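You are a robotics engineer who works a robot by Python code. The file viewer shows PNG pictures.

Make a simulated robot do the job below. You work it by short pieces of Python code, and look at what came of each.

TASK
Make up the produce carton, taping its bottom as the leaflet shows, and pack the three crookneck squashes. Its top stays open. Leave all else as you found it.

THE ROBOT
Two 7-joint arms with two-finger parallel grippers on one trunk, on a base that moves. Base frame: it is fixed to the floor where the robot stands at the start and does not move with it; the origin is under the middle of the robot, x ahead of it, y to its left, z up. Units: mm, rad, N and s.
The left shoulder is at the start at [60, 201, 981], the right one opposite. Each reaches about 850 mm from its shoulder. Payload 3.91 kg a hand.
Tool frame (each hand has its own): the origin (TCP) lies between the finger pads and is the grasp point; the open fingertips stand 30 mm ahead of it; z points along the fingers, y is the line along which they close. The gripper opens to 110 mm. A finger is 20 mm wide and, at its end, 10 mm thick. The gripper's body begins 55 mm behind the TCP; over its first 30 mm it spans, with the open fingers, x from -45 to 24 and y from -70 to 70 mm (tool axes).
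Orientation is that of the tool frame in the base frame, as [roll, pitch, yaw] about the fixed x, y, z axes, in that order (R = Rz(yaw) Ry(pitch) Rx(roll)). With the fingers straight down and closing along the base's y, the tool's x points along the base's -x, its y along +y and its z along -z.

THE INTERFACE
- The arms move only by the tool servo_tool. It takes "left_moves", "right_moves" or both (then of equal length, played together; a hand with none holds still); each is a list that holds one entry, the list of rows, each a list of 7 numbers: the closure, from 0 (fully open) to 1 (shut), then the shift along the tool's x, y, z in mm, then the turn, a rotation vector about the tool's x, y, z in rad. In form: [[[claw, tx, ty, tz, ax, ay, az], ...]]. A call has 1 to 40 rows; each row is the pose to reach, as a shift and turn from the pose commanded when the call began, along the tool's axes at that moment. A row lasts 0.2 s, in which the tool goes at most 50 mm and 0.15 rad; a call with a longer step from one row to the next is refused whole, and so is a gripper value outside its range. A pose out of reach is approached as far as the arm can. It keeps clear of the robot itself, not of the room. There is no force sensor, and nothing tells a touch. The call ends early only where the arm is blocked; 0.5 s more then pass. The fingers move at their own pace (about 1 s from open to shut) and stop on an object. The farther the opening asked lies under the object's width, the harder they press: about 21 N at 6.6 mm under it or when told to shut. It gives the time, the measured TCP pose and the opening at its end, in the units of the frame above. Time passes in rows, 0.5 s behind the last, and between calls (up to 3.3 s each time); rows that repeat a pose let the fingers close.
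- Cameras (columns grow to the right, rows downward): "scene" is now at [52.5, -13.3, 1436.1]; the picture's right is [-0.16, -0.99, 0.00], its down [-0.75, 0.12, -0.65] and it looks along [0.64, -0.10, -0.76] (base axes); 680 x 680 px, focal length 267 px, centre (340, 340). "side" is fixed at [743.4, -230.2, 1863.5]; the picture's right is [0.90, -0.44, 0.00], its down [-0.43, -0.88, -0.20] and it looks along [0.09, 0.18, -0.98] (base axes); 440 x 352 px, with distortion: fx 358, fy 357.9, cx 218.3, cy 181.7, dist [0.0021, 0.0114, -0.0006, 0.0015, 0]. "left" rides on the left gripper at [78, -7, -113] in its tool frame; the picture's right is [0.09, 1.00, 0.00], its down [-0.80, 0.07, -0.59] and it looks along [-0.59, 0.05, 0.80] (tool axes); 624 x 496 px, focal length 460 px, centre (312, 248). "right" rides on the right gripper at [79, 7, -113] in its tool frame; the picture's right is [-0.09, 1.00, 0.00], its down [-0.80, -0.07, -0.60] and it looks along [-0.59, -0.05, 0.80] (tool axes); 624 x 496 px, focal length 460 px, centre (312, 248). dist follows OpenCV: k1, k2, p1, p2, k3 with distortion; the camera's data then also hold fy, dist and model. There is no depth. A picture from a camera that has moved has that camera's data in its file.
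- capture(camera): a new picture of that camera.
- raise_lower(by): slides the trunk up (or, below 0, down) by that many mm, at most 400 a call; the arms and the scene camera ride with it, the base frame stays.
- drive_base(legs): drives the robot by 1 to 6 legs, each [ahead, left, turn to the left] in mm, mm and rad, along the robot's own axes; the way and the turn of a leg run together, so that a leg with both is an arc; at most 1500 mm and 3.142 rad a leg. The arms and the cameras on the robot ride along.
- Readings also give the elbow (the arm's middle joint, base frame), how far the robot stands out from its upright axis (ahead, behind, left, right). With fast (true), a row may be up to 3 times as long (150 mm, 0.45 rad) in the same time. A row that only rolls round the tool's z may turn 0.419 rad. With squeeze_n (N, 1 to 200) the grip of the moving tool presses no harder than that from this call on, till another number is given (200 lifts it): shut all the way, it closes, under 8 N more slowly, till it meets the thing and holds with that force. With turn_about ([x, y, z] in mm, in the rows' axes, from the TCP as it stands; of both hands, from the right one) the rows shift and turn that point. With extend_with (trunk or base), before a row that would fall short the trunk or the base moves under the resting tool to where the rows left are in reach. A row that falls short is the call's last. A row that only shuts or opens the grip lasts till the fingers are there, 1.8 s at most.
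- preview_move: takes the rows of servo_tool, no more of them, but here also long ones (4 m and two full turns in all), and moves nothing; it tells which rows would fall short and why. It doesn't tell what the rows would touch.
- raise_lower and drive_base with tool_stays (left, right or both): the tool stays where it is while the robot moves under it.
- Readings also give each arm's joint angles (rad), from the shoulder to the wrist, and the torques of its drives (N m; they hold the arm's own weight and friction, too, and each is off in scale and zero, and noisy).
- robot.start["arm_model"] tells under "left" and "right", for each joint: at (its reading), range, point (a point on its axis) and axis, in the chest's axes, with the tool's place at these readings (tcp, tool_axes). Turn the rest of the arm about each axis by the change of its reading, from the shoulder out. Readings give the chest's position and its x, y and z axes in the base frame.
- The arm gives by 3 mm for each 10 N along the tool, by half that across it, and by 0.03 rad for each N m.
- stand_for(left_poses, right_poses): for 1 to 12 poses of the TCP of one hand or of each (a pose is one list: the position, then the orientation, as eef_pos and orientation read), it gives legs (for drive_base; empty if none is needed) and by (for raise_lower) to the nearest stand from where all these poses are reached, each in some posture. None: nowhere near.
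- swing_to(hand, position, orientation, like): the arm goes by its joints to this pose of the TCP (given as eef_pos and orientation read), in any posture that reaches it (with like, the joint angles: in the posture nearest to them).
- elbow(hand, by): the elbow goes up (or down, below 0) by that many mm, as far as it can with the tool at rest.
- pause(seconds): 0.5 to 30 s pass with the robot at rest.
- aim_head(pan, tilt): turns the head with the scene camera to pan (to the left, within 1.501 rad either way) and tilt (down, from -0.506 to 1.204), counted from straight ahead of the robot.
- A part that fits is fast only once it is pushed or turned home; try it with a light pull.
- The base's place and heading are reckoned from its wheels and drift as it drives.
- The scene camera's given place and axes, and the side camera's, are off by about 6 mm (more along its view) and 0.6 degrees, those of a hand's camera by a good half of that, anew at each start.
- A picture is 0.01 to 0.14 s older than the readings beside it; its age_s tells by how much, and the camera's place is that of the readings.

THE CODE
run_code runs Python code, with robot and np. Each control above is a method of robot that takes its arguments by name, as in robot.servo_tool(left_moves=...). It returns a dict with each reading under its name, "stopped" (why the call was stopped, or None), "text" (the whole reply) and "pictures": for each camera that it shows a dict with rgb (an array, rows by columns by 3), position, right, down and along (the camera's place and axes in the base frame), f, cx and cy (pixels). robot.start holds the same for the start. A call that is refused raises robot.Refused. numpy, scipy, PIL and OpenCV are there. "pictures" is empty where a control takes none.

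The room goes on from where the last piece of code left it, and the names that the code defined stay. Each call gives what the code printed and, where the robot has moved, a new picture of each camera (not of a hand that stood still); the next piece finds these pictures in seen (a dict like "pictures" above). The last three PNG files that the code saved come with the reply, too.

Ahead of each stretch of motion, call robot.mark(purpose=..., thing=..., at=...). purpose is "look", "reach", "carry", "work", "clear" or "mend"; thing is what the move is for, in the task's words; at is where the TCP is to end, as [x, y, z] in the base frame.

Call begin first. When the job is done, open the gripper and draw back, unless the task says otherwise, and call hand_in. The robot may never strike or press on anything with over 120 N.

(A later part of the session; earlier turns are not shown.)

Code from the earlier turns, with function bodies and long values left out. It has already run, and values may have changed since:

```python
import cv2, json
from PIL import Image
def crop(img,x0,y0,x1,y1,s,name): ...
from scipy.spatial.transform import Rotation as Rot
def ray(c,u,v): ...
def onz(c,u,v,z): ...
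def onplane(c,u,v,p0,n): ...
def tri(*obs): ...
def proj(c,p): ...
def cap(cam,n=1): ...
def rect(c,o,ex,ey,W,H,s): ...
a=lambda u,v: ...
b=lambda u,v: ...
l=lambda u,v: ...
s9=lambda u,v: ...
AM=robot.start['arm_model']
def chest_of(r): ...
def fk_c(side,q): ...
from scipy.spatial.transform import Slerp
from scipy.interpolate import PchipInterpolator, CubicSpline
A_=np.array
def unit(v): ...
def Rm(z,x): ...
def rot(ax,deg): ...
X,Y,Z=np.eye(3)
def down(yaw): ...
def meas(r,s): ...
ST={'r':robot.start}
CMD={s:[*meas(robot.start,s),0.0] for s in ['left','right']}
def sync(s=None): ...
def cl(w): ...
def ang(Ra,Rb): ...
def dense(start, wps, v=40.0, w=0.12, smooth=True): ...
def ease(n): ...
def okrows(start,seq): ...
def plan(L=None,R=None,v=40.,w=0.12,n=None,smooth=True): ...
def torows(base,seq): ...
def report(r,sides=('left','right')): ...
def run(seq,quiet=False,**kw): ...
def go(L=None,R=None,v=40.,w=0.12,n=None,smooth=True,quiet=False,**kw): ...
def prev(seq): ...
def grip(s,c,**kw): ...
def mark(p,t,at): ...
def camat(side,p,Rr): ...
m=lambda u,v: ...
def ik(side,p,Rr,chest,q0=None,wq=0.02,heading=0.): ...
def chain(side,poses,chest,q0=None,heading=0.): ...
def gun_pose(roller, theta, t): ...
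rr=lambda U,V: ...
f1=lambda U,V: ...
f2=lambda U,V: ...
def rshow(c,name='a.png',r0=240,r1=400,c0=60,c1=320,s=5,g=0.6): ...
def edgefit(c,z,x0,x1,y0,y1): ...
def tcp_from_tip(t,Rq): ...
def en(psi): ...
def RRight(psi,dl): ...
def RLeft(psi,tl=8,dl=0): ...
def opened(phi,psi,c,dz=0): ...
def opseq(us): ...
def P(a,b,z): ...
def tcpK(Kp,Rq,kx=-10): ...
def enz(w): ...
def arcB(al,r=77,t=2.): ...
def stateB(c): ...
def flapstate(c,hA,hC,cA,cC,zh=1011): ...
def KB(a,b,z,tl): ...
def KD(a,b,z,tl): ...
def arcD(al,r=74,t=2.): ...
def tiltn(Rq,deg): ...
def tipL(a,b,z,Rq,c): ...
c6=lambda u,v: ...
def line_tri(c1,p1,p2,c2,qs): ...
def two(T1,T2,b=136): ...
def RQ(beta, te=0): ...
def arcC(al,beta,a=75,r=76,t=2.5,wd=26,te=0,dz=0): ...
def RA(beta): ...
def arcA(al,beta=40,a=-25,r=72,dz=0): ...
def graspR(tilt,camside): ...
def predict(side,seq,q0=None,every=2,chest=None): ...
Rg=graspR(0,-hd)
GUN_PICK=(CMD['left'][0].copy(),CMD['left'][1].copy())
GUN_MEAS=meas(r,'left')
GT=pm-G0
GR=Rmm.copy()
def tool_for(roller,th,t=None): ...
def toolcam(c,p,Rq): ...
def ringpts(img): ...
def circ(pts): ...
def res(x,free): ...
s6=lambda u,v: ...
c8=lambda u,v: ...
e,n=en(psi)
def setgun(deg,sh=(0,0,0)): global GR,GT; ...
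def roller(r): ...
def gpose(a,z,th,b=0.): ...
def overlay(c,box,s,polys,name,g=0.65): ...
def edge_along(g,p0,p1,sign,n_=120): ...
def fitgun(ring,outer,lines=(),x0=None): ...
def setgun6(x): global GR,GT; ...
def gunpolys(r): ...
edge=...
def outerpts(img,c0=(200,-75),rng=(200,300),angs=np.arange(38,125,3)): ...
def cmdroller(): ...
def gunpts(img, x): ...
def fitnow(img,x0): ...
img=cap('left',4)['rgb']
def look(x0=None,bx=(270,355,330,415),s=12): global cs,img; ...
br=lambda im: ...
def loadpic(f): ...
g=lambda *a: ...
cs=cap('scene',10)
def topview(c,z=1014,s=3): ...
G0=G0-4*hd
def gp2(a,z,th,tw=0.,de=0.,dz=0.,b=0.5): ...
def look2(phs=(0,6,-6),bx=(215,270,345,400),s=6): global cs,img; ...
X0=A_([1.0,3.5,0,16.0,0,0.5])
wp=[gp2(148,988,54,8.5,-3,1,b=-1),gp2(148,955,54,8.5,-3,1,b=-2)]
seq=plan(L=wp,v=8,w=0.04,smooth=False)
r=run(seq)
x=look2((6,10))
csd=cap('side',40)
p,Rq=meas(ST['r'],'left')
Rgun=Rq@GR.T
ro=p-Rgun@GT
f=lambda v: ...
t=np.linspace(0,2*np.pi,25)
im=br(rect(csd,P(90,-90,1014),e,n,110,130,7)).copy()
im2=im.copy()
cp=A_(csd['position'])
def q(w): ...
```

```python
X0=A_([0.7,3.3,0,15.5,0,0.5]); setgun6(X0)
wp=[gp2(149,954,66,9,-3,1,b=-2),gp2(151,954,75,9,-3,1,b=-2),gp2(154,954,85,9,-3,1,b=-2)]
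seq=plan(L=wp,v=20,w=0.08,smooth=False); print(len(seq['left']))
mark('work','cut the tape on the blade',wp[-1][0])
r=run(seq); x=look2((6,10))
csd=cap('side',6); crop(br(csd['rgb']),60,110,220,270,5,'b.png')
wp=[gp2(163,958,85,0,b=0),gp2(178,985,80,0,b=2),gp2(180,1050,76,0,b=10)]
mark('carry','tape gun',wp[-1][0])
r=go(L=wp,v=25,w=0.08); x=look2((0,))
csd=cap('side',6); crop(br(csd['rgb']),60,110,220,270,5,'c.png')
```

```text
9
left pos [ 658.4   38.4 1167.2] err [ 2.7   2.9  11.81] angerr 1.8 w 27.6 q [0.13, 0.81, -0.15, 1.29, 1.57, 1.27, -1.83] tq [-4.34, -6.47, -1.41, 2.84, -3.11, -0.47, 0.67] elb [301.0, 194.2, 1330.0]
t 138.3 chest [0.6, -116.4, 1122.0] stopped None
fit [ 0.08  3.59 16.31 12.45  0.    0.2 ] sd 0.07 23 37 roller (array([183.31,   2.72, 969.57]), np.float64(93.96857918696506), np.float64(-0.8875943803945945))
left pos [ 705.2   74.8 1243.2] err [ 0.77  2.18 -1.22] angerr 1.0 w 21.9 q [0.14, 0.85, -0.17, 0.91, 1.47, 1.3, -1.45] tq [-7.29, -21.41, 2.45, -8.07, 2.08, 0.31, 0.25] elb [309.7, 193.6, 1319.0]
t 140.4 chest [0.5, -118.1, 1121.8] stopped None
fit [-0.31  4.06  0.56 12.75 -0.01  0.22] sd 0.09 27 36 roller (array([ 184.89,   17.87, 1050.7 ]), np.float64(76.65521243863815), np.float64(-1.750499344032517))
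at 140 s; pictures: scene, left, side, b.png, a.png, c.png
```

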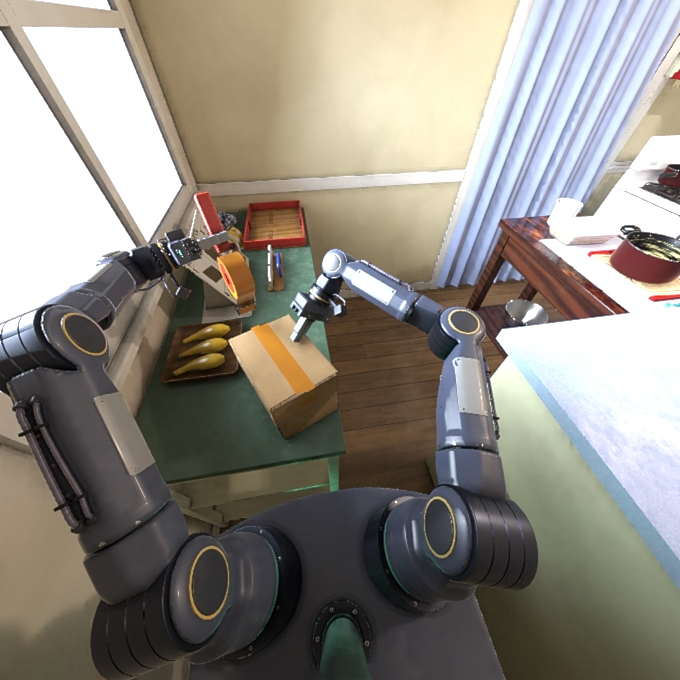

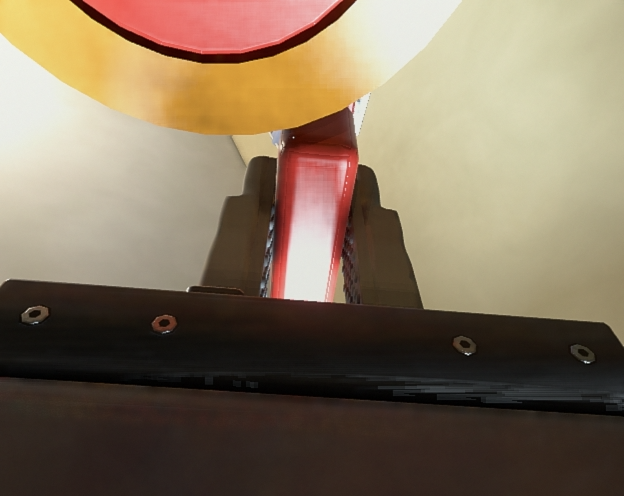

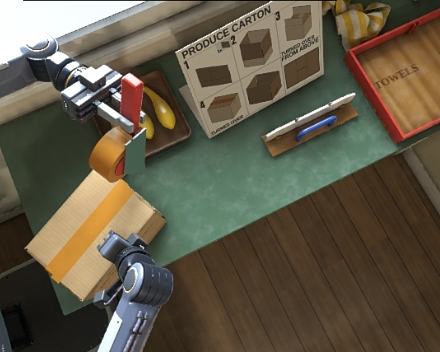

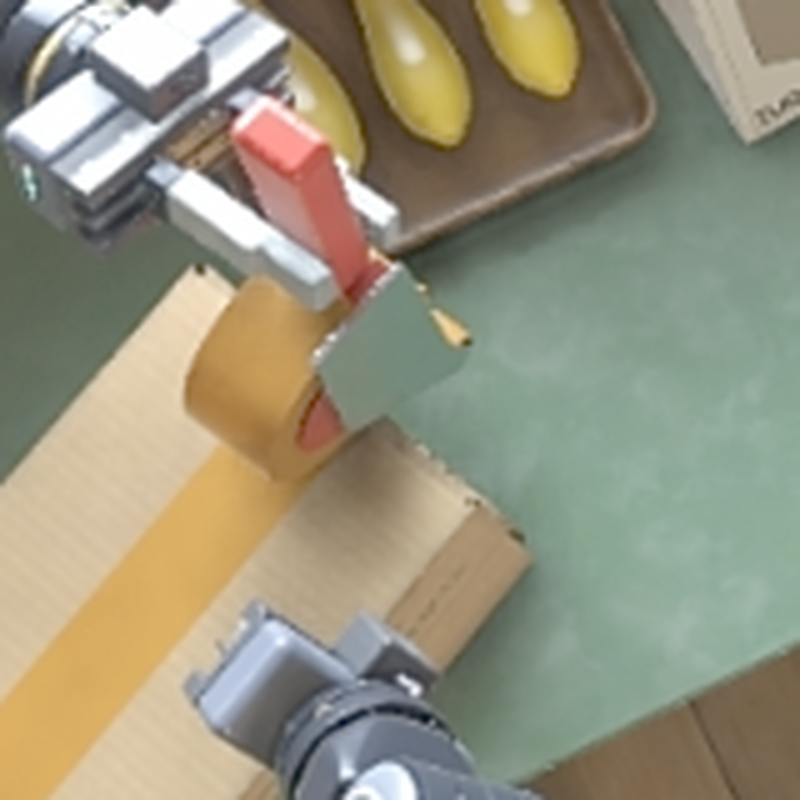

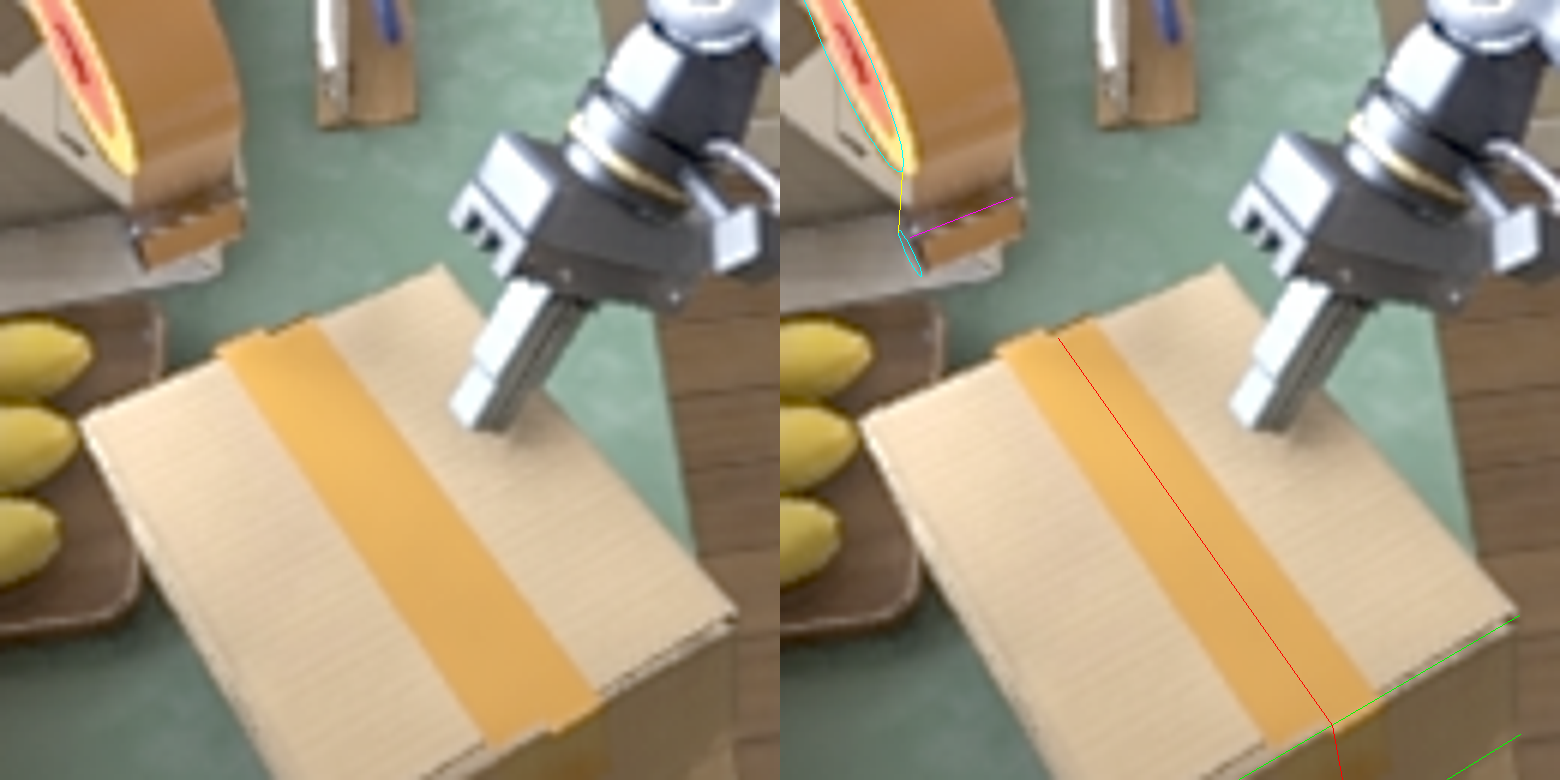

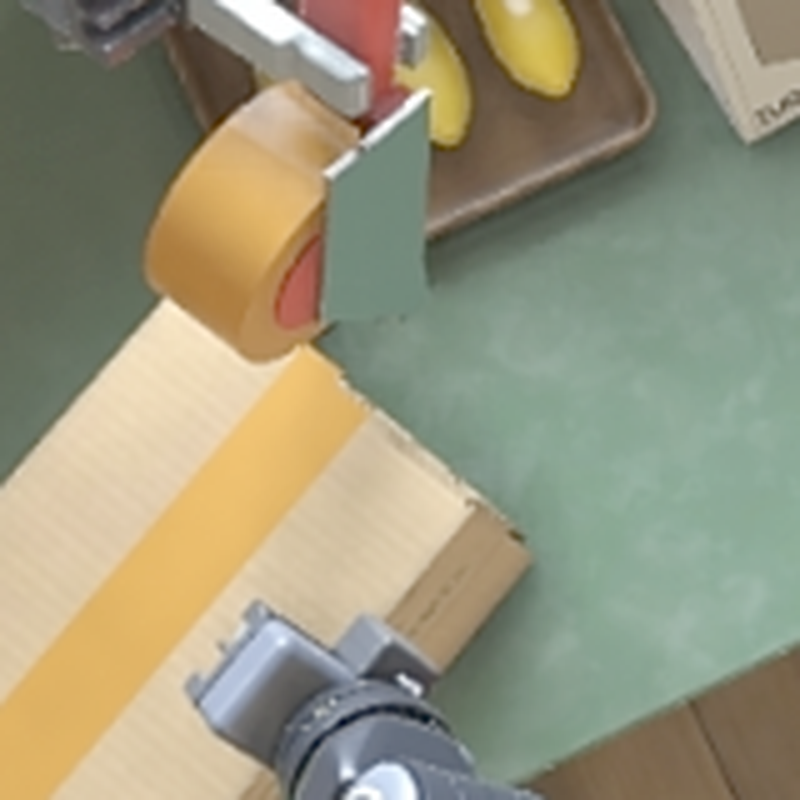

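```python
X0=A_([0,3.2,0,12.8,0,0]); setgun6(X0)
Rput=np.eye(3)@GR; pput=G0+GT
print(pput,GUN_PICK[0],GUN_MEAS[0],np.degrees(ang(Rput,Rg)))
t=np.linspace(0,2*np.pi,13)
GP=A_([[12*np.cos(a),12*np.sin(a),z_] for a in t for z_ in (-28,25)]+[[-39+51*np.cos(a),-117+51*np.sin(a),z_] for a in t for z_ in (-25,27)]+[[x_,y_,-28.5] for x_,y_ in ((-55,-190),(7,-180),(-65,-85),(-20,-10))]+[[18+dx,-290,z_] for dx in (-11,11) for z_ in (-20,20)])
def sdbox(p,lo,hi):
    d=np.maximum(lo-p,p-hi); return np.linalg.norm(np.maximum(d,0),axis=-1)+np.minimum(d.max(-1),0)
def clear_gun(p,Rq):
    Rgun=Rq@GR.T; ro=p-Rgun@GT; W=ro+GP@Rgun.T
    E=A_([enz(w) for w in W])
    return dict(carton=sdbox(E,A_([-134,-93,820]),A_([134,93,1015])).min(),sill=sdbox(W,A_([0,360,968]),A_([2000,500,998])).min(),tray=sdbox(W,A_([581,122,820]),A_([830,369,880])).min(),table=W[:,2].min()-821.5,ymax=W[:,1].max())
p0,R0,_=CMD['left']
sl=Slerp([0,1],Rot.from_matrix([R0,Rput])); S=lambda u:sl(u).as_matrix()
wpG=[(A_([560,105,1225]),S(0.5),1.0),(A_([440,130,1080]),S(0.95),1.0),(pput+A_([-62,-48,85]),Rput,1.0),(pput+A_([-22,-16,30]),Rput,1.0),(pput+A_([0,0,10]),Rput,1.0)]
seq=plan(L=wpG,v=42,w=0.125); print(len(seq['left']))
for s_ in seq['left']: print(s_[0].round(),{k:int(v) for k,v in clear_gun(s_[0],s_[1]).items()})
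predict('left',seq['left'],every=3); r_=robot.preview_move(left_moves=[torows(CMD['left'],seq['left'])]); print(r_['text'])
```

```text
[479.06 189.5  858.54] [475.94 201.74 859.5 ] [477.  201.6 857.8] 3.3837659016963504
21
[ 698.   74. 1244.] {'carton': 44, 'sill': 286, 'tray': 167, 'table': 217, 'ymax': 101}
[ 683.   78. 1244.] {'carton': 36, 'sill': 265, 'tray': 163, 'table': 214, 'ymax': 98}
[ 661.   83. 1243.] {'carton': 27, 'sill': 237, 'tray': 158, 'table': 211, 'ymax': 127}
[ 640.   87. 1240.] {'carton': 22, 'sill': 210, 'tray': 152, 'table': 210, 'ymax': 156}
[ 619.   92. 1237.] {'carton': 46, 'sill': 184, 'tray': 153, 'table': 211, 'ymax': 184}
[ 598.   97. 1234.] {'carton': 77, 'sill': 163, 'tray': 159, 'table': 215, 'ymax': 211}
[ 577.  101. 1229.] {'carton': 107, 'sill': 146, 'tray': 168, 'table': 220, 'ymax': 236}
[ 557.  106. 1224.] {'carton': 131, 'sill': 135, 'tray': 181, 'table': 228, 'ymax': 259}
[ 535.  110. 1213.] {'carton': 142, 'sill': 125, 'tray': 192, 'table': 233, 'ymax': 280}
[ 513.  114. 1195.] {'carton': 144, 'sill': 104, 'tray': 199, 'table': 232, 'ymax': 298}
[ 490.  118. 1170.] {'carton': 129, 'sill': 84, 'tray': 203, 'table': 227, 'ymax': 313}
[ 470.  122. 1142.] {'carton': 116, 'sill': 66, 'tray': 205, 'table': 220, 'ymax': 326}
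[ 453.  126. 1112.] {'carton': 86, 'sill': 50, 'tray': 205, 'table': 212, 'ymax': 335}
[ 440.  130. 1081.] {'carton': 44, 'sill': 36, 'tray': 202, 'table': 205, 'ymax': 341}
[ 430.  133. 1044.] {'carton': 8, 'sill': 18, 'tray': 187, 'table': 173, 'ymax': 344}
[ 422.  136. 1000.] {'carton': 12, 'sill': 17, 'tray': 171, 'table': 134, 'ymax': 346}
[417. 139. 957.] {'carton': 19, 'sill': 9, 'tray': 161, 'table': 96, 'ymax': 350}
[425. 149. 923.] {'carton': 25, 'sill': 28, 'tray': 147, 'table': 64, 'ymax': 360}
[452. 170. 894.] {'carton': 31, 'sill': 57, 'tray': 112, 'table': 35, 'ymax': 380}
[471. 183. 876.] {'carton': 35, 'sill': 76, 'tray': 90, 'table': 16, 'ymax': 394}
[479. 189. 869.] {'carton': 37, 'sill': 83, 'tray': 80, 'table': 10, 'ymax': 400}
 0 err 0 0 q  0.14  0.85 -0.18  0.91  1.45  1.32 -1.44 elb [ 309.  194. 1321.] wr [ 604.  256. 1240.]
 3 err 0 0 q  0.07  0.69 -0.31  1.01  1.17  1.42 -1.44 elb [ 274.  187. 1362.] wr [ 567.  271. 1297.]
 6 err 0 0 q -0.06  0.55 -0.42  1.12  0.84  1.48 -1.48 elb [ 234.  173. 1397.] wr [ 529.  261. 1348.]
 9 err 0 0 q -0.22  0.40 -0.51  1.33  0.46  1.41 -1.53 elb [ 188.  162. 1424.] wr [ 487.  228. 1363.]
12 err 0 0 q -0.38  0.33 -0.57  1.66  0.10  1.15 -1.53 elb [ 161.  154. 1437.] wr [ 445.  178. 1310.]
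15 err 0 0 q -0.36  0.46 -0.58  1.91 -0.01  0.78 -1.56 elb [ 200.  138. 1425.] wr [ 420.  154. 1204.]
18 err 0 0 q -0.10  0.75 -0.47  1.80  0.06  0.57 -1.70 elb [ 288.  147. 1362.] wr [ 451.  182. 1098.]
20 err 0 0 q -0.01  0.85 -0.44  1.67  0.08  0.59 -1.75 elb [ 312.  158. 1334.] wr [ 478.  202. 1073.]
every row is in reach
at 140 s; pictures: scene, side
```

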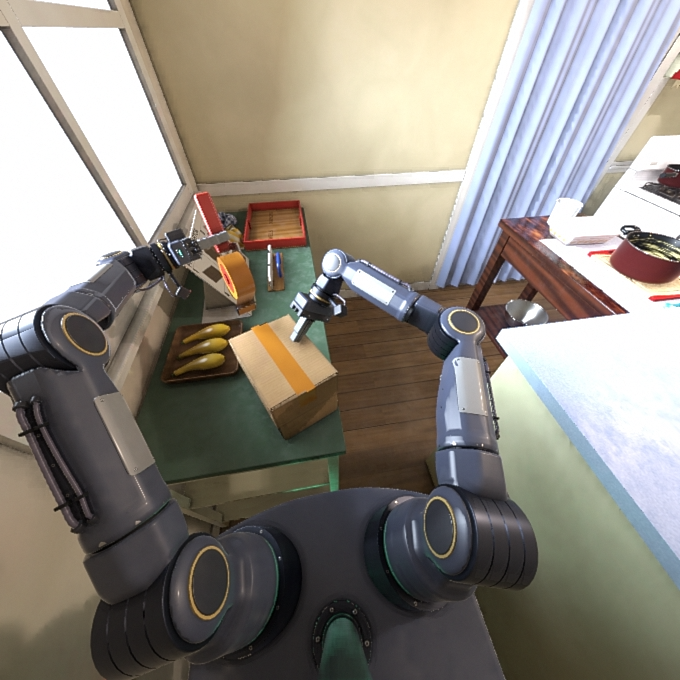

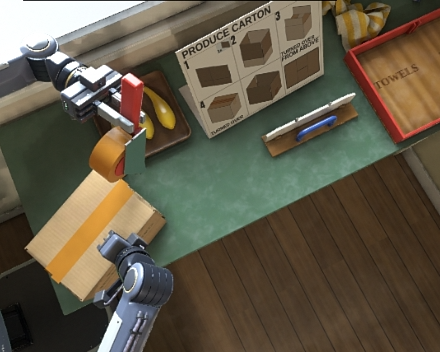

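```python
Tn=lambda d:rot(X,-d)@Rput
sl=Slerp([0,1],Rot.from_matrix([R0,Tn(35)])); S=lambda u:sl(u).as_matrix()
wpG=[(A_([580,112,1245]),S(0.55),1.0),(A_([435,145,1110]),Tn(35),1.0),(A_([408,150,985]),Tn(24),1.0),(pput+A_([-32,-20,45]),Tn(8),1.0),(pput+A_([0,-2,9]),Rput,1.0)]
seq=plan(L=wpG,v=42,w=0.125); print(len(seq['left']))
for s_ in seq['left']: print(s_[0].round(),{k:int(v) for k,v in clear_gun(s_[0],s_[1]).items()})
predict('left',seq['left'],every=3)
```

```text
19
[ 698.   75. 1245.] {'carton': 45, 'sill': 285, 'tray': 167, 'table': 217, 'ymax': 102}
[ 683.   81. 1245.] {'carton': 38, 'sill': 264, 'tray': 163, 'table': 214, 'ymax': 101}
[ 660.   88. 1245.] {'carton': 31, 'sill': 234, 'tray': 160, 'table': 212, 'ymax': 130}
[ 636.   96. 1245.] {'carton': 27, 'sill': 205, 'tray': 154, 'table': 213, 'ymax': 161}
[ 611.  103. 1245.] {'carton': 52, 'sill': 179, 'tray': 157, 'table': 215, 'ymax': 190}
[ 585.  111. 1245.] {'carton': 85, 'sill': 157, 'tray': 165, 'table': 221, 'ymax': 219}
[ 557.  118. 1239.] {'carton': 114, 'sill': 138, 'tray': 171, 'table': 222, 'ymax': 244}
[ 523.  126. 1219.] {'carton': 135, 'sill': 113, 'tray': 170, 'table': 209, 'ymax': 267}
[ 489.  134. 1188.] {'carton': 137, 'sill': 85, 'tray': 167, 'table': 188, 'ymax': 289}
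[ 459.  140. 1152.] {'carton': 128, 'sill': 57, 'tray': 165, 'table': 164, 'ymax': 309}
[ 438.  144. 1117.] {'carton': 117, 'sill': 36, 'tray': 163, 'table': 141, 'ymax': 324}
[ 425.  146. 1081.] {'carton': 93, 'sill': 26, 'tray': 161, 'table': 116, 'ymax': 333}
[ 415.  148. 1041.] {'carton': 51, 'sill': 24, 'tray': 162, 'table': 85, 'ymax': 340}
[ 409.  149. 1000.] {'carton': 28, 'sill': 45, 'tray': 164, 'table': 54, 'ymax': 346}
[412. 153. 962.] {'carton': 30, 'sill': 58, 'tray': 161, 'table': 35, 'ymax': 357}
[431. 162. 927.] {'carton': 29, 'sill': 67, 'tray': 142, 'table': 22, 'ymax': 371}
[453. 173. 895.] {'carton': 31, 'sill': 76, 'tray': 111, 'table': 14, 'ymax': 384}
[471. 183. 875.] {'carton': 34, 'sill': 82, 'tray': 91, 'table': 10, 'ymax': 394}
[479. 187. 868.] {'carton': 35, 'sill': 84, 'tray': 81, 'table': 8, 'ymax': 398}
 0 err 0 0 q  0.15  0.85 -0.18  0.90  1.45  1.33 -1.44 elb [ 310.  194. 1319.] wr [ 605.  258. 1240.]
 3 err 0 0 q  0.11  0.72 -0.29  0.96  1.19  1.50 -1.46 elb [ 280.  194. 1353.] wr [ 572.  285. 1293.]
 6 err 0 0 q  0.04  0.54 -0.38  1.10  0.89  1.62 -1.58 elb [ 233.  189. 1392.] wr [ 524.  292. 1343.]
 9 err 0 0 q -0.02  0.36 -0.44  1.51  0.56  1.46 -1.87 elb [ 178.  190. 1420.] wr [ 450.  283. 1298.]
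12 err 0 0 q -0.03  0.39 -0.48  1.80  0.41  1.12 -2.04 elb [ 187.  188. 1417.] wr [ 413.  257. 1214.]
15 err 0 0 q -0.06  0.64 -0.52  1.84  0.37  0.73 -2.04 elb [ 261.  165. 1381.] wr [ 430.  219. 1124.]
18 err 0 0 q -0.12  0.90 -0.60  1.67  0.32  0.61 -1.92 elb [ 321.  126. 1332.] wr [ 478.  200. 1072.]
at 140 s; pictures: none, as the robot has not moved
```

```python
wpG2=wpG+[(pput+A_([0,-2,0.5]),Rput,1.0)]
seq=plan(L=wpG,v=42,w=0.125); seq['left']+= [(pput+A_([0,-2,4]),Rput,1.0),(pput+A_([0,-2,0.5]),Rput,1.0)]
mark('carry','tape gun',wpG2[-1][0])
r=run(seq); print([l for l in r['text'].split('\n') if 'reach' in l])
img=cap('left',3)['rgb']; x=fitnow(img,X0)[0]; print(x); setgun6(x)
p,Rq=meas(r,'left'); Rgun=Rq@GR.T; print('gun',p-Rgun@GT,G0,np.degrees(Rot.from_matrix(Rgun).as_rotvec())); setgun6(X0)
```

```text
left pos [475.8 193.6 860.5] err [-3.26  6.1   1.46] angerr 0.9 w 21.9 q [-0.12, 0.9, -0.62, 1.67, 0.33, 0.6, -1.93] tq [-5.69, -17.61, -1.88, -4.23, -0.04, -0.11, 0.06] elb [324.2, 124.5, 1329.2]
t 145.2 chest [-0.2, -117.6, 1120.3] stopped None
[]
[ 0.32  2.2   0.23 12.17  0.   -1.25]
gun [471.19 392.09 852.19] [474.55 388.45 850.  ] [-0.38  0.66  0.02]
at 145 s; pictures: scene, left, side
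```

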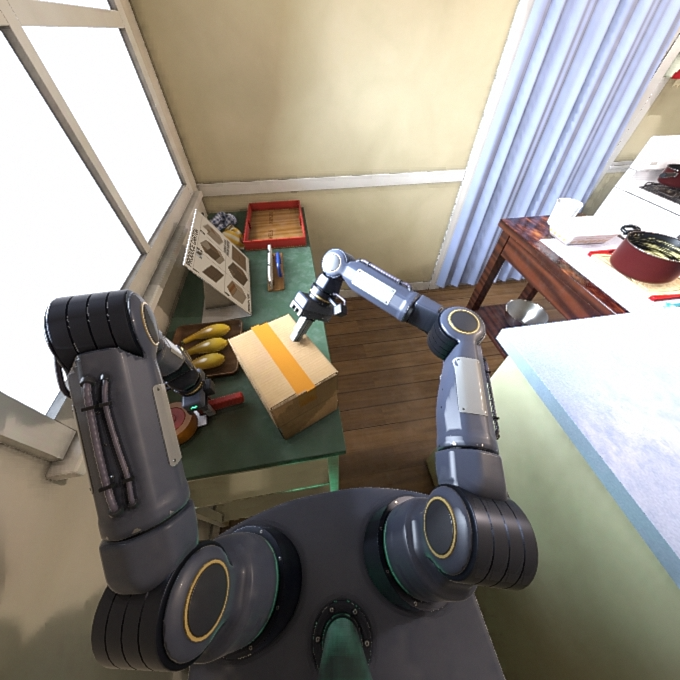

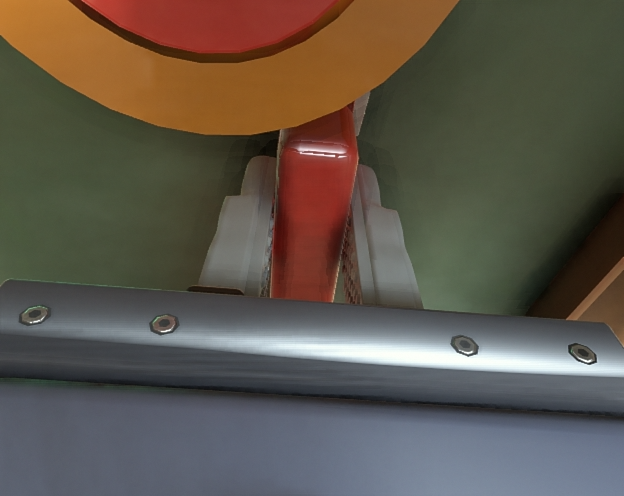

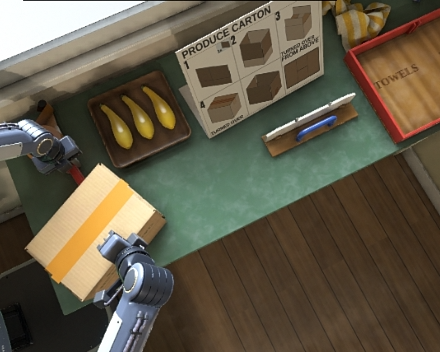

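```python
print(AM['left']['range'],AM['right']['range'])
def handpts(w=60,side='left'):
    pts=[]
    for s_ in (-1,1):
        for x_ in (-10,10):
            pts+=[[x_,s_*w/2,30],[x_,s_*(w/2+10),30],[x_,s_*(w/2+16),0],[x_,s_*(w/2+18),-55]]
        for z_ in (-55,-85,-110):
            pts+=[[24,s_*70,z_],[-24,s_*70,z_],[-45,s_*25,z_],[24,s_*35,z_],[-24,s_*35,z_]]
    for dx in (-20,22):
        for dy in (-24,24):
            for dz in (-22,18): pts.append([79+dx,dy,-113+dz])
    for z_ in (-130,-170,-205,-240):
        for a in np.linspace(0,2*np.pi,9)[:-1]: pts.append([48*np.cos(a),48*np.sin(a),z_])
    return A_(pts,float)
def clear_env(p,Rq,w=60):
    W=p+handpts(w)@Rq.T
    roll=np.maximum(np.hypot(W[:,0]-433,W[:,1]-275)-52,W[:,2]-879).min()
    return dict(table=sdbox(W,A_([295,-183,700]),A_([1700,405,821.5])).min(),roll=roll,handle=sdbox(W,A_([462,98,820]),A_([503,225,872])).min(),sill=sdbox(W,A_([0,360,968]),A_([2000,500,998])).min(),tray=sdbox(W,A_([581,122,820]),A_([830,369,850])).min())
def flip_pose(side,c,ps,phi,half,tau=12,xdown=True,roll0=0):
    e_,n_=en(ps); s_=1 if side=='left' else -1
    R0_=Rm(-s_*n_,-Z if xdown else Z)
    Rq=rot(n_,phi+roll0)@R0_@rot(Y,(1 if xdown else -1)*tau*np.cos(np.radians(phi)))
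    tip=c+s_*half*n_
    return tip-30*Rq[:,2],Rq
Cs=P(0.5,-1,933); Ce=A_([490,-42,902.5])
def cpath(phi):
    u=np.clip(phi/150,0,1); u=u*u*(3-2*u)
    z=PchipInterpolator([0,15,45,90,125,160,180],[955,990,1016,1008,998,968,922])(phi)
    c=Cs+(Ce-Cs)*u; c[2]=z; return c,26+(19-26)*u
ch=A_(ST['r']['chest position'])
for side,xd in (('left',True),('right',True),('right',False)):
    q=A_(ST['r'][side+'_joint angles'])
    print(side,xd)
    if side=='left': q=A_([-0.1,0.8,-0.3,2.2,1.7,1.3,-2.7])
    else: q[6]+=(-1.5 if xd else 1.5)
    for phi in (-1,0,30,60,90,120,150,180,181):
        c,ps=cpath(min(max(phi,0),180))
        if phi<0: c=Cs
        if phi>180: c=Ce
        p,Rq=flip_pose(side,c,ps,min(max(phi,0),180),92,xdown=xd)
        q,er,ea,pts=ik(side,p,Rq,ch,q)
        print(phi,'err %.0f %.0f'%(er,ea),q.round(2),pts[3].round(),pts[5].round(),{k:int(v) for k,v in clear_env(p,Rq).items()})
```

```text
[[-2.25147, 2.25147], [-1.46608, 2.05949], [-2.56563, 2.56563], [0.03491, 2.6529], [-2.86234, 2.86234], [-2.00713, 2.00713], [-3.00197, 3.00197]] [[-2.25147, 2.25147], [-1.46608, 2.05949], [-2.56563, 2.56563], [0.03491, 2.6529], [-2.86234, 2.86234], [-2.00713, 2.00713], [-3.00197, 3.00197]]
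left True
-1 err 0 0 [ 0.47  0.88 -0.12  1.93  1.39  1.18 -2.95] [ 290.  269. 1284.] [363. 242. 982.] {'table': 38, 'roll': 19, 'handle': 39, 'sill': 66, 'tray': 120}
0 err 0 0 [ 0.45  0.81 -0.12  1.96  1.38  1.18 -2.91] [ 278.  265. 1303.] [ 363.  242. 1004.] {'table': 60, 'roll': 19, 'handle': 40, 'sill': 66, 'tray': 136}
30 err 0 0 [ 0.39  0.71 -0.17  1.91  1.28  1.3  -2.22] [ 263.  250. 1332.] [ 384.  254. 1045.] {'table': 107, 'roll': 56, 'handle': 93, 'sill': 62, 'tray': 155}
60 err 0 0 [ 0.4   0.77 -0.18  1.87  1.29  1.43 -1.73] [ 275.  254. 1317.] [ 388.  261. 1027.] {'table': 125, 'roll': 69, 'handle': 75, 'sill': 53, 'tray': 152}
90 err 0 0 [ 0.42  0.81 -0.2   1.9   1.35  1.47 -1.28] [ 282.  257. 1306.] [ 375.  260. 1008.] {'table': 116, 'roll': 59, 'handle': 66, 'sill': 50, 'tray': 155}
120 err 0 0 [ 0.39  0.79 -0.24  1.95  1.41  1.42 -0.8 ] [ 280.  252. 1313.] [ 361.  257. 1012.] {'table': 110, 'roll': 64, 'handle': 79, 'sill': 52, 'tray': 173}
150 err 0 0 [ 0.34  0.79 -0.3   1.95  1.39  1.36 -0.27] [ 285.  240. 1318.] [ 365.  257. 1016.] {'table': 116, 'roll': 68, 'handle': 80, 'sill': 52, 'tray': 165}
180 err 0 0 [ 0.33  0.95 -0.35  1.81  1.34  1.38  0.24] [ 319.  234. 1275.] [385. 262. 971.] {'table': 74, 'roll': 29, 'handle': 25, 'sill': 49, 'tray': 106}
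181 err 0 0 [ 0.35  1.01 -0.34  1.78  1.35  1.38  0.21] [ 328.  237. 1257.] [385. 262. 951.] {'table': 54, 'roll': 18, 'handle': 9, 'sill': 50, 'tray': 95}
right True
-1 err 0 0 [ 0.48  1.75  1.45  0.77 -0.59  1.65 -1.69] [ 353. -444. 1012.] [ 645. -337.  982.] {'table': 76, 'roll': 360, 'handle': 232, 'sill': 471, 'tray': 247}
0 err 0 0 [ 0.49  1.72  1.46  0.8  -0.57  1.64 -1.64] [ 354. -449. 1022.] [ 645. -337. 1004.] {'table': 89, 'roll': 360, 'handle': 238, 'sill': 470, 'tray': 255}
30 err 0 0 [ 0.41  1.63  1.42  0.74 -0.42  1.74 -1.1 ] [ 367. -439. 1055.] [ 660. -330. 1045.] {'table': 135, 'roll': 360, 'handle': 251, 'sill': 471, 'tray': 274}
60 err 0 0 [ 0.46  1.63  1.35  0.81 -0.28  1.68 -0.6 ] [ 361. -454. 1051.] [ 649. -336. 1027.] {'table': 126, 'roll': 361, 'handle': 250, 'sill': 477, 'tray': 275}
90 err 0 0 [ 0.58  1.59  1.24  1.02 -0.14  1.46 -0.14] [ 341. -492. 1051.] [ 615. -348. 1008.] {'table': 117, 'roll': 362, 'handle': 246, 'sill': 485, 'tray': 277}
120 err 0 0 [ 0.65  1.48  1.1   1.21 -0.02  1.25  0.3 ] [ 326. -522. 1081.] [ 581. -356. 1012.] {'table': 115, 'roll': 359, 'handle': 248, 'sill': 481, 'tray': 287}
150 err 0 0 [0.61 1.38 0.94 1.25 0.06 1.19 0.75] [ 330. -520. 1117.] [ 575. -354. 1016.] {'table': 125, 'roll': 356, 'handle': 250, 'sill': 477, 'tray': 279}
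180 err 0 0 [0.5  1.44 0.77 1.08 0.1  1.31 1.15] [ 352. -486. 1108.] [ 595. -346.  971.] {'table': 78, 'roll': 356, 'handle': 226, 'sill': 475, 'tray': 248}
181 err 0 0 [0.5  1.48 0.76 1.05 0.09 1.32 1.13] [ 353. -482. 1095.] [ 595. -346.  951.] {'table': 60, 'roll': 356, 'handle': 222, 'sill': 477, 'tray': 244}
right False
-1 err 0 0 [ 0.48  1.74  1.43  0.77 -0.57  1.65  1.45] [ 354. -445. 1015.] [ 645. -337.  982.] {'table': 87, 'roll': 360, 'handle': 232, 'sill': 471, 'tray': 247}
0 err 0 0 [ 0.49  1.71  1.44  0.8  -0.55  1.64  1.49] [ 355. -450. 1024.] [ 645. -337. 1004.] {'table': 108, 'roll': 360, 'handle': 238, 'sill': 470, 'tray': 255}
30 err 0 0 [ 0.41  1.63  1.39  0.74 -0.4   1.74  2.03] [ 368. -440. 1057.] [ 660. -330. 1045.] {'table': 144, 'roll': 360, 'handle': 251, 'sill': 471, 'tray': 274}
60 err 0 0 [ 0.46  1.62  1.32  0.81 -0.25  1.68  2.53] [ 361. -454. 1054.] [ 649. -336. 1027.] {'table': 126, 'roll': 361, 'handle': 250, 'sill': 477, 'tray': 275}
90 err 0 0 [ 0.57  1.55  1.15  1.02 -0.05  1.46  2.95] [ 344. -492. 1066.] [ 615. -348. 1008.] {'table': 117, 'roll': 362, 'handle': 246, 'sill': 485, 'tray': 277}
120 err 0 0 [0.26 1.18 0.22 1.21 0.84 1.46 2.95] [ 360. -439. 1216.] [ 581. -356. 1012.] {'table': 115, 'roll': 359, 'handle': 248, 'sill': 481, 'tray': 287}
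150 err 25 11 [-0.3   1.27 -0.78  1.41  1.57  1.86  2.95] [ 367. -264. 1247.] [ 538. -362. 1005.] {'table': 108, 'roll': 356, 'handle': 250, 'sill': 477, 'tray': 279}
180 err 62 31 [-0.24  1.33 -0.71  1.55  1.57  1.72  2.95] [ 377. -272. 1225.] [ 488. -366.  949.] {'table': 78, 'roll': 356, 'handle': 226, 'sill': 475, 'tray': 248}
181 err 60 30 [-0.22  1.35 -0.68  1.53  1.57  1.69  2.95] [ 381. -277. 1214.] [ 488. -364.  934.] {'table': 71, 'roll': 356, 'handle': 222, 'sill': 477, 'tray': 244}
at 145 s; pictures: none, as the robot has not moved
```

```python
Cs=P(0.5,-1,929); Ce=A_([485,-38,821.5+(1014-929)]); PSE=21; TAU=17
def cpath(phi):
    u=np.clip(phi/150,0,1); u=u*u*(3-2*u)
    z=PchipInterpolator([0,15,45,90,125,160,180],[951,986,1012,1006,1000,972,926])(phi)
    c=Cs+(Ce-Cs)*u; c[2]=z; return c,26+(PSE-26)*u
FP=lambda side,c,ps,phi,half:flip_pose(side,c,ps,phi,half,tau=TAU,xdown=True,roll0=8 if side=='left' else 0)
cw=cl(56)
pl0,Rl0=meas(ST['r'],'left'); pl0=pl0+A_([0,0,0.5]); CMD['left']=[pl0,Rl0,1.0]
pL,RL=FP('left',Cs,26,0,96); pR,RR=FP('right',Cs,26,0,96)
SL=Slerp([0,1],Rot.from_matrix([Rl0,RL])); SR=Slerp([0,1],Rot.from_matrix([CMD['right'][1],RR]))
wl=[(pl0+A_([0,-3,65]),Rl0,cw),(P(8,172,985),SL(0.5).as_matrix(),cw),(pL+20*n+14*Z,RL,cw),(pL,RL,cw)]
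wr=[(P(25,-80,1060),SR(0.04).as_matrix(),0.9),(P(12,-150,1035),SR(0.5).as_matrix(),cw),(pR-22*n+12*Z,RR,cw),(pR,RR,cw)]
CMD['left'][2]=cl(45)
seq=plan(L=wl,R=wr,v=38,w=0.13); CMD['left'][2]=1.0
def cart(p,Rq,w=56):
    W=p+handpts(w)@Rq.T; return sdbox(A_([enz(w_) for w_ in W]),A_([-133,-93,820]),A_([134,91,1014])).min()
for a,b in zip(seq['left'],seq['right']):
    print(enz(a[0]).round(),{k:int(v) for k,v in clear_env(a[0],a[1],56).items()},int(cart(a[0],a[1])),'|',enz(b[0]).round(),int(cart(b[0],b[1],110*(1-b[2]))),int(clear_env(b[0],b[1])['table']))
predict('left',seq['left'],every=4); predict('right',seq['right'],every=4)
print(robot.preview_move(left_moves=[torows(CMD['left'],seq['left'])],right_moves=[torows(CMD['right'],seq['right'])])['text'])
print({k:int(v) for k,v in clear_env(*FP('left',Ce,PSE,180,90),56).items()})
```

```text
[ 81. 228. 873.] {'table': 20, 'roll': 27, 'handle': -1, 'sill': 56, 'tray': 64} 89 | [  25.  -75. 1050.] 4 179
[ 81. 227. 899.] {'table': 47, 'roll': 27, 'handle': -1, 'sill': 59, 'tray': 68} 88 | [  25.  -84. 1060.] 11 188
[ 80. 225. 927.] {'table': 74, 'roll': 30, 'handle': 23, 'sill': 63, 'tray': 80} 86 | [  22.  -99. 1058.] 7 186
[ 73. 220. 943.] {'table': 90, 'roll': 41, 'handle': 39, 'sill': 63, 'tray': 94} 88 | [  20. -114. 1055.] 13 183
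[ 59. 211. 958.] {'table': 104, 'roll': 59, 'handle': 54, 'sill': 70, 'tray': 111} 86 | [  17. -128. 1051.] 23 179
[ 42. 199. 970.] {'table': 116, 'roll': 76, 'handle': 66, 'sill': 82, 'tray': 126} 81 | [  14. -140. 1045.] 25 175
[ 24. 187. 979.] {'table': 125, 'roll': 93, 'handle': 75, 'sill': 91, 'tray': 139} 67 | [  13. -148. 1040.] 26 171
[ 12. 177. 984.] {'table': 131, 'roll': 98, 'handle': 80, 'sill': 92, 'tray': 148} 55 | [  12. -150. 1033.] 24 167
[  7. 170. 985.] {'table': 132, 'roll': 98, 'handle': 82, 'sill': 91, 'tray': 150} 47 | [  11. -151. 1025.] 22 162
[  5. 165. 983.] {'table': 131, 'roll': 94, 'handle': 80, 'sill': 91, 'tray': 149} 42 | [  10. -151. 1014.] 18 154
[  4. 162. 978.] {'table': 128, 'roll': 74, 'handle': 77, 'sill': 94, 'tray': 146} 38 | [   9. -151. 1000.] 18 145
[  4. 158. 972.] {'table': 110, 'roll': 53, 'handle': 72, 'sill': 74, 'tray': 142} 35 | [   7. -150.  986.] 20 135
[  3. 154. 964.] {'table': 88, 'roll': 30, 'handle': 67, 'sill': 50, 'tray': 138} 30 | [   5. -150.  970.] 21 124
[  2. 146. 954.] {'table': 64, 'roll': 20, 'handle': 61, 'sill': 42, 'tray': 133} 23 | [   2. -148.  955.] 22 113
[  2. 133. 944.] {'table': 51, 'roll': 15, 'handle': 55, 'sill': 54, 'tray': 126} 10 | [   0. -138.  943.] 13 100
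[  2. 124. 938.] {'table': 44, 'roll': 19, 'handle': 49, 'sill': 62, 'tray': 118} 1 | [   0. -126.  938.] 1 88
 0 err 0 0 q -0.14  0.89 -0.63  1.67  0.32  0.63 -1.92 elb [ 318.  123. 1334.] wr [ 476.  203. 1078.]
 4 err 0 0 q -0.15  0.63 -0.61  1.74  0.39  0.81 -1.96 elb [ 256.  149. 1387.] wr [ 452.  222. 1156.]
 8 err 0 0 q  0.06  0.50 -0.40  1.93  0.79  0.86 -2.23 elb [ 220.  195. 1396.] wr [ 395.  236. 1141.]
12 err 0 0 q  0.38  0.68 -0.23  1.95  1.18  1.09 -2.61 elb [ 257.  248. 1340.] wr [ 369.  265. 1049.]
15 err 0 0 q  0.43  0.84 -0.15  1.92  1.33  1.13 -2.74 elb [ 287.  261. 1297.] wr [372. 245. 997.]
 0 err 0 0 q  0.25  1.34  1.29  1.00 -0.81  1.50  0.24 elb [ 377. -421. 1167.] wr [ 615. -223. 1206.]
 4 err 0 0 q  0.41  1.39  1.43  1.01 -0.81  1.51 -0.26 elb [ 363. -465. 1132.] wr [ 624. -302. 1185.]
 8 err 0 0 q  0.50  1.53  1.55  0.95 -0.81  1.56 -0.81 elb [ 355. -475. 1077.] wr [ 635. -346. 1126.]
12 err 0 0 q  0.50  1.71  1.63  0.81 -0.81  1.68 -1.41 elb [ 353. -453. 1023.] wr [ 650. -356. 1040.]
15 err 0 0 q  0.49  1.79  1.63  0.80 -0.83  1.68 -1.61 elb [ 350. -439.  998.] wr [ 645. -336.  998.]
every row is in reach
{'table': 63, 'roll': 31, 'handle': 25, 'sill': 51, 'tray': 106}
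at 145 s; pictures: scene, side
```

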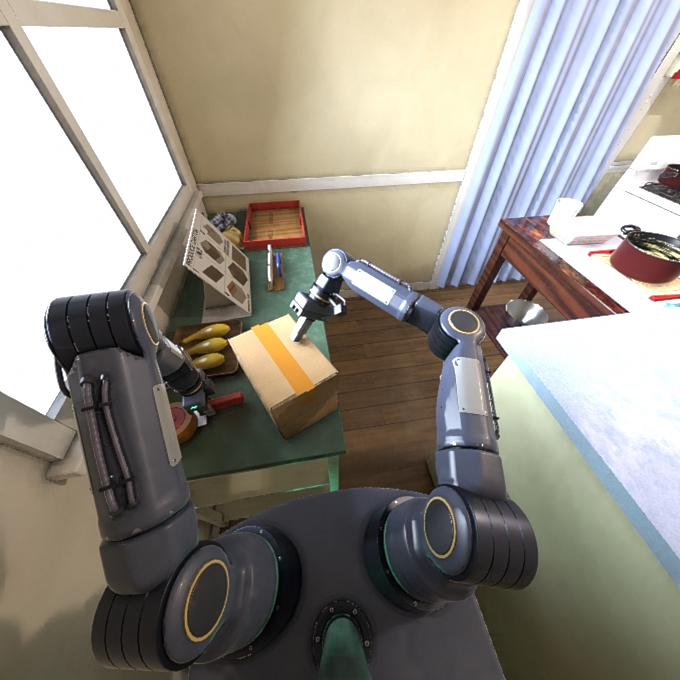

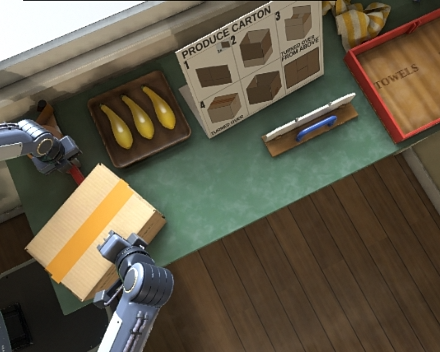

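```python
mark('clear','tape gun',CMD['left'][0])
r=grip('left',cl(48))
pl0,Rl0=meas(r,'left'); pl0=pl0+A_([0.5,0,0.8]); CMD['left']=[pl0,Rl0,cl(48)]
pL,RL=FP('left',Cs,26,0,101); pR,RR=FP('right',Cs,26,0,101)
SL=Slerp([0,1],Rot.from_matrix([Rl0,RL])); SR=Slerp([0,1],Rot.from_matrix([CMD['right'][1],RR]))
wl=[(pl0+A_([0,-3,65]),Rl0,cw),(P(8,172,985),SL(0.5).as_matrix(),cw),(pL+14*n+16*Z,RL,cw),(pL,RL,cw)]
wr=[(P(25,-80,1068),SR(0.04).as_matrix(),0.98),(P(12,-155,1040),SR(0.5).as_matrix(),cw),(pR-20*n+12*Z,RR,cw),(pR,RR,cw)]
mark('reach','carton',pL)
r=go(L=wl,R=wr,v=38,w=0.13); print([l for l in r['text'].split('\n') if 'reach' in l])
```

```text
left pos [475.3 193.7 860.4] err [-0.5  0.1 -0.6] angerr 0.2 w 47.8 q [-0.12, 0.9, -0.62, 1.68, 0.33, 0.6, -1.94] tq [-5.66, -15.88, -1.58, -3.57, 0.06, -0.21, 0.12] elb [324.2, 124.5, 1329.2]
t 146.3 chest [-0.4, -117.7, 1120.3] stopped None
left pos [448.4  69.7 938. ] err [0.24 0.28 0.31] angerr 0.3 w 55.9 q [0.46, 0.83, -0.13, 1.93, 1.31, 1.12, -2.74] tq [-4.86, -14.92, 1.44, -1.53, 0.32, 0.83, 0.08] elb [280.3, 267.7, 1300.0]
right pos [ 560.7 -164.3  938.5] err [-0.06 -0.06  0.73] angerr 0.1 w 56.1 q [0.5, 1.79, 1.63, 0.82, -0.83, 1.68, -1.6] tq [-6.79, -17.21, 5.35, 3.43, 1.07, 0.05, 0.0] elb [345.7, -444.5, 996.2]
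t 150.0 chest [0.2, -117.4, 1120.8] stopped None
[]
at 150 s; pictures: scene, right, left, side
```

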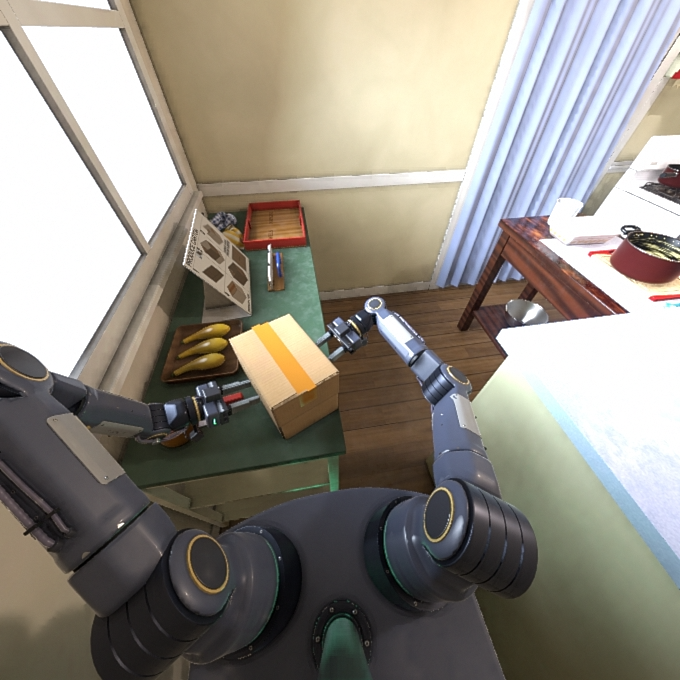

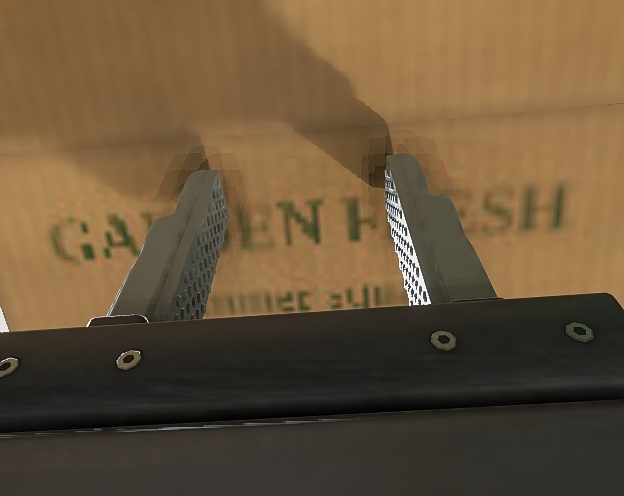

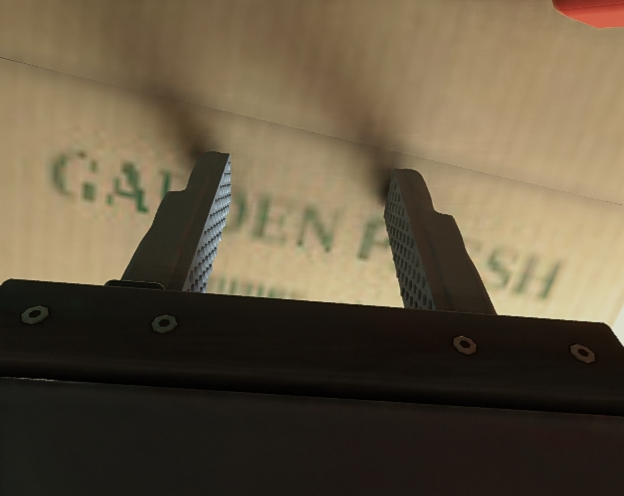

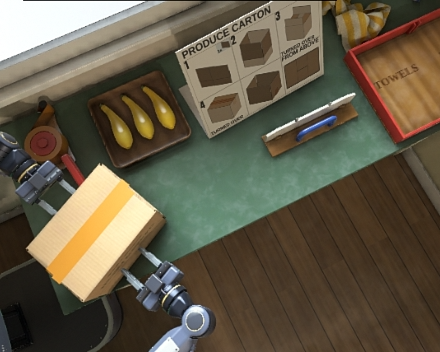

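```python
cL=seen['left']; cR=seen['right']
for c,pts,nn in ((cL,[(2,58),(300,126),(620,203)],90),(cR,[(5,155),(300,127),(620,103)],-93)):
    print([enz(onplane(c,u,v,P(0,nn,0),n)).round(1) for u,v in pts])
csd=cap('side',8); Image.fromarray(topview(csd)).save('a.png')
mark('work','carton (hold it between both hands)',FP('left',Cs,26,0,90)[0])
r=go(L=[(*FP('left',Cs,26,0,90),cw)],R=[(*FP('right',Cs,26,0,90),cw)],v=5)
for s in ('left','right'):
    p,Rq=meas(r,s); print(s,enz(p+30*Rq[:,2]),(p-CMD[s][0])@n)
```

```text
[array([-110.2,   90. ,  909.4]), array([ -8.6,  90. , 909.7]), array([116.6,  90. , 911.5])]
[array([112.7, -93. , 912. ]), array([  2.6, -93. , 911. ]), array([-108.1,  -93. ,  912.1])]
left pos [451.8  67.2 937.7] err [-1.18  7.66  0.01] angerr 0.2 w 55.9 q [0.46, 0.83, -0.12, 1.93, 1.32, 1.11, -2.74] tq [-9.62, -12.74, 6.13, -0.94, 0.69, 1.5, 0.24] elb [283.9, 268.0, 1294.9]
right pos [ 556.6 -160.8  938.4] err [ 0.66 -6.45  0.63] angerr 0.2 w 56.1 q [0.51, 1.79, 1.62, 0.83, -0.83, 1.67, -1.59] tq [-11.7, -12.08, 3.68, 7.51, 1.57, -0.07, 0.02] elb [347.4, -442.0, 996.6]
t 151.4 chest [0.1, -117.4, 1120.8] stopped None
left [  2.89  96.41 928.99] 7.40500604922173
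right [ -1.67 -97.08 929.63] -6.083047332701552
at 151 s; pictures: scene, right, left, side, a.png
```

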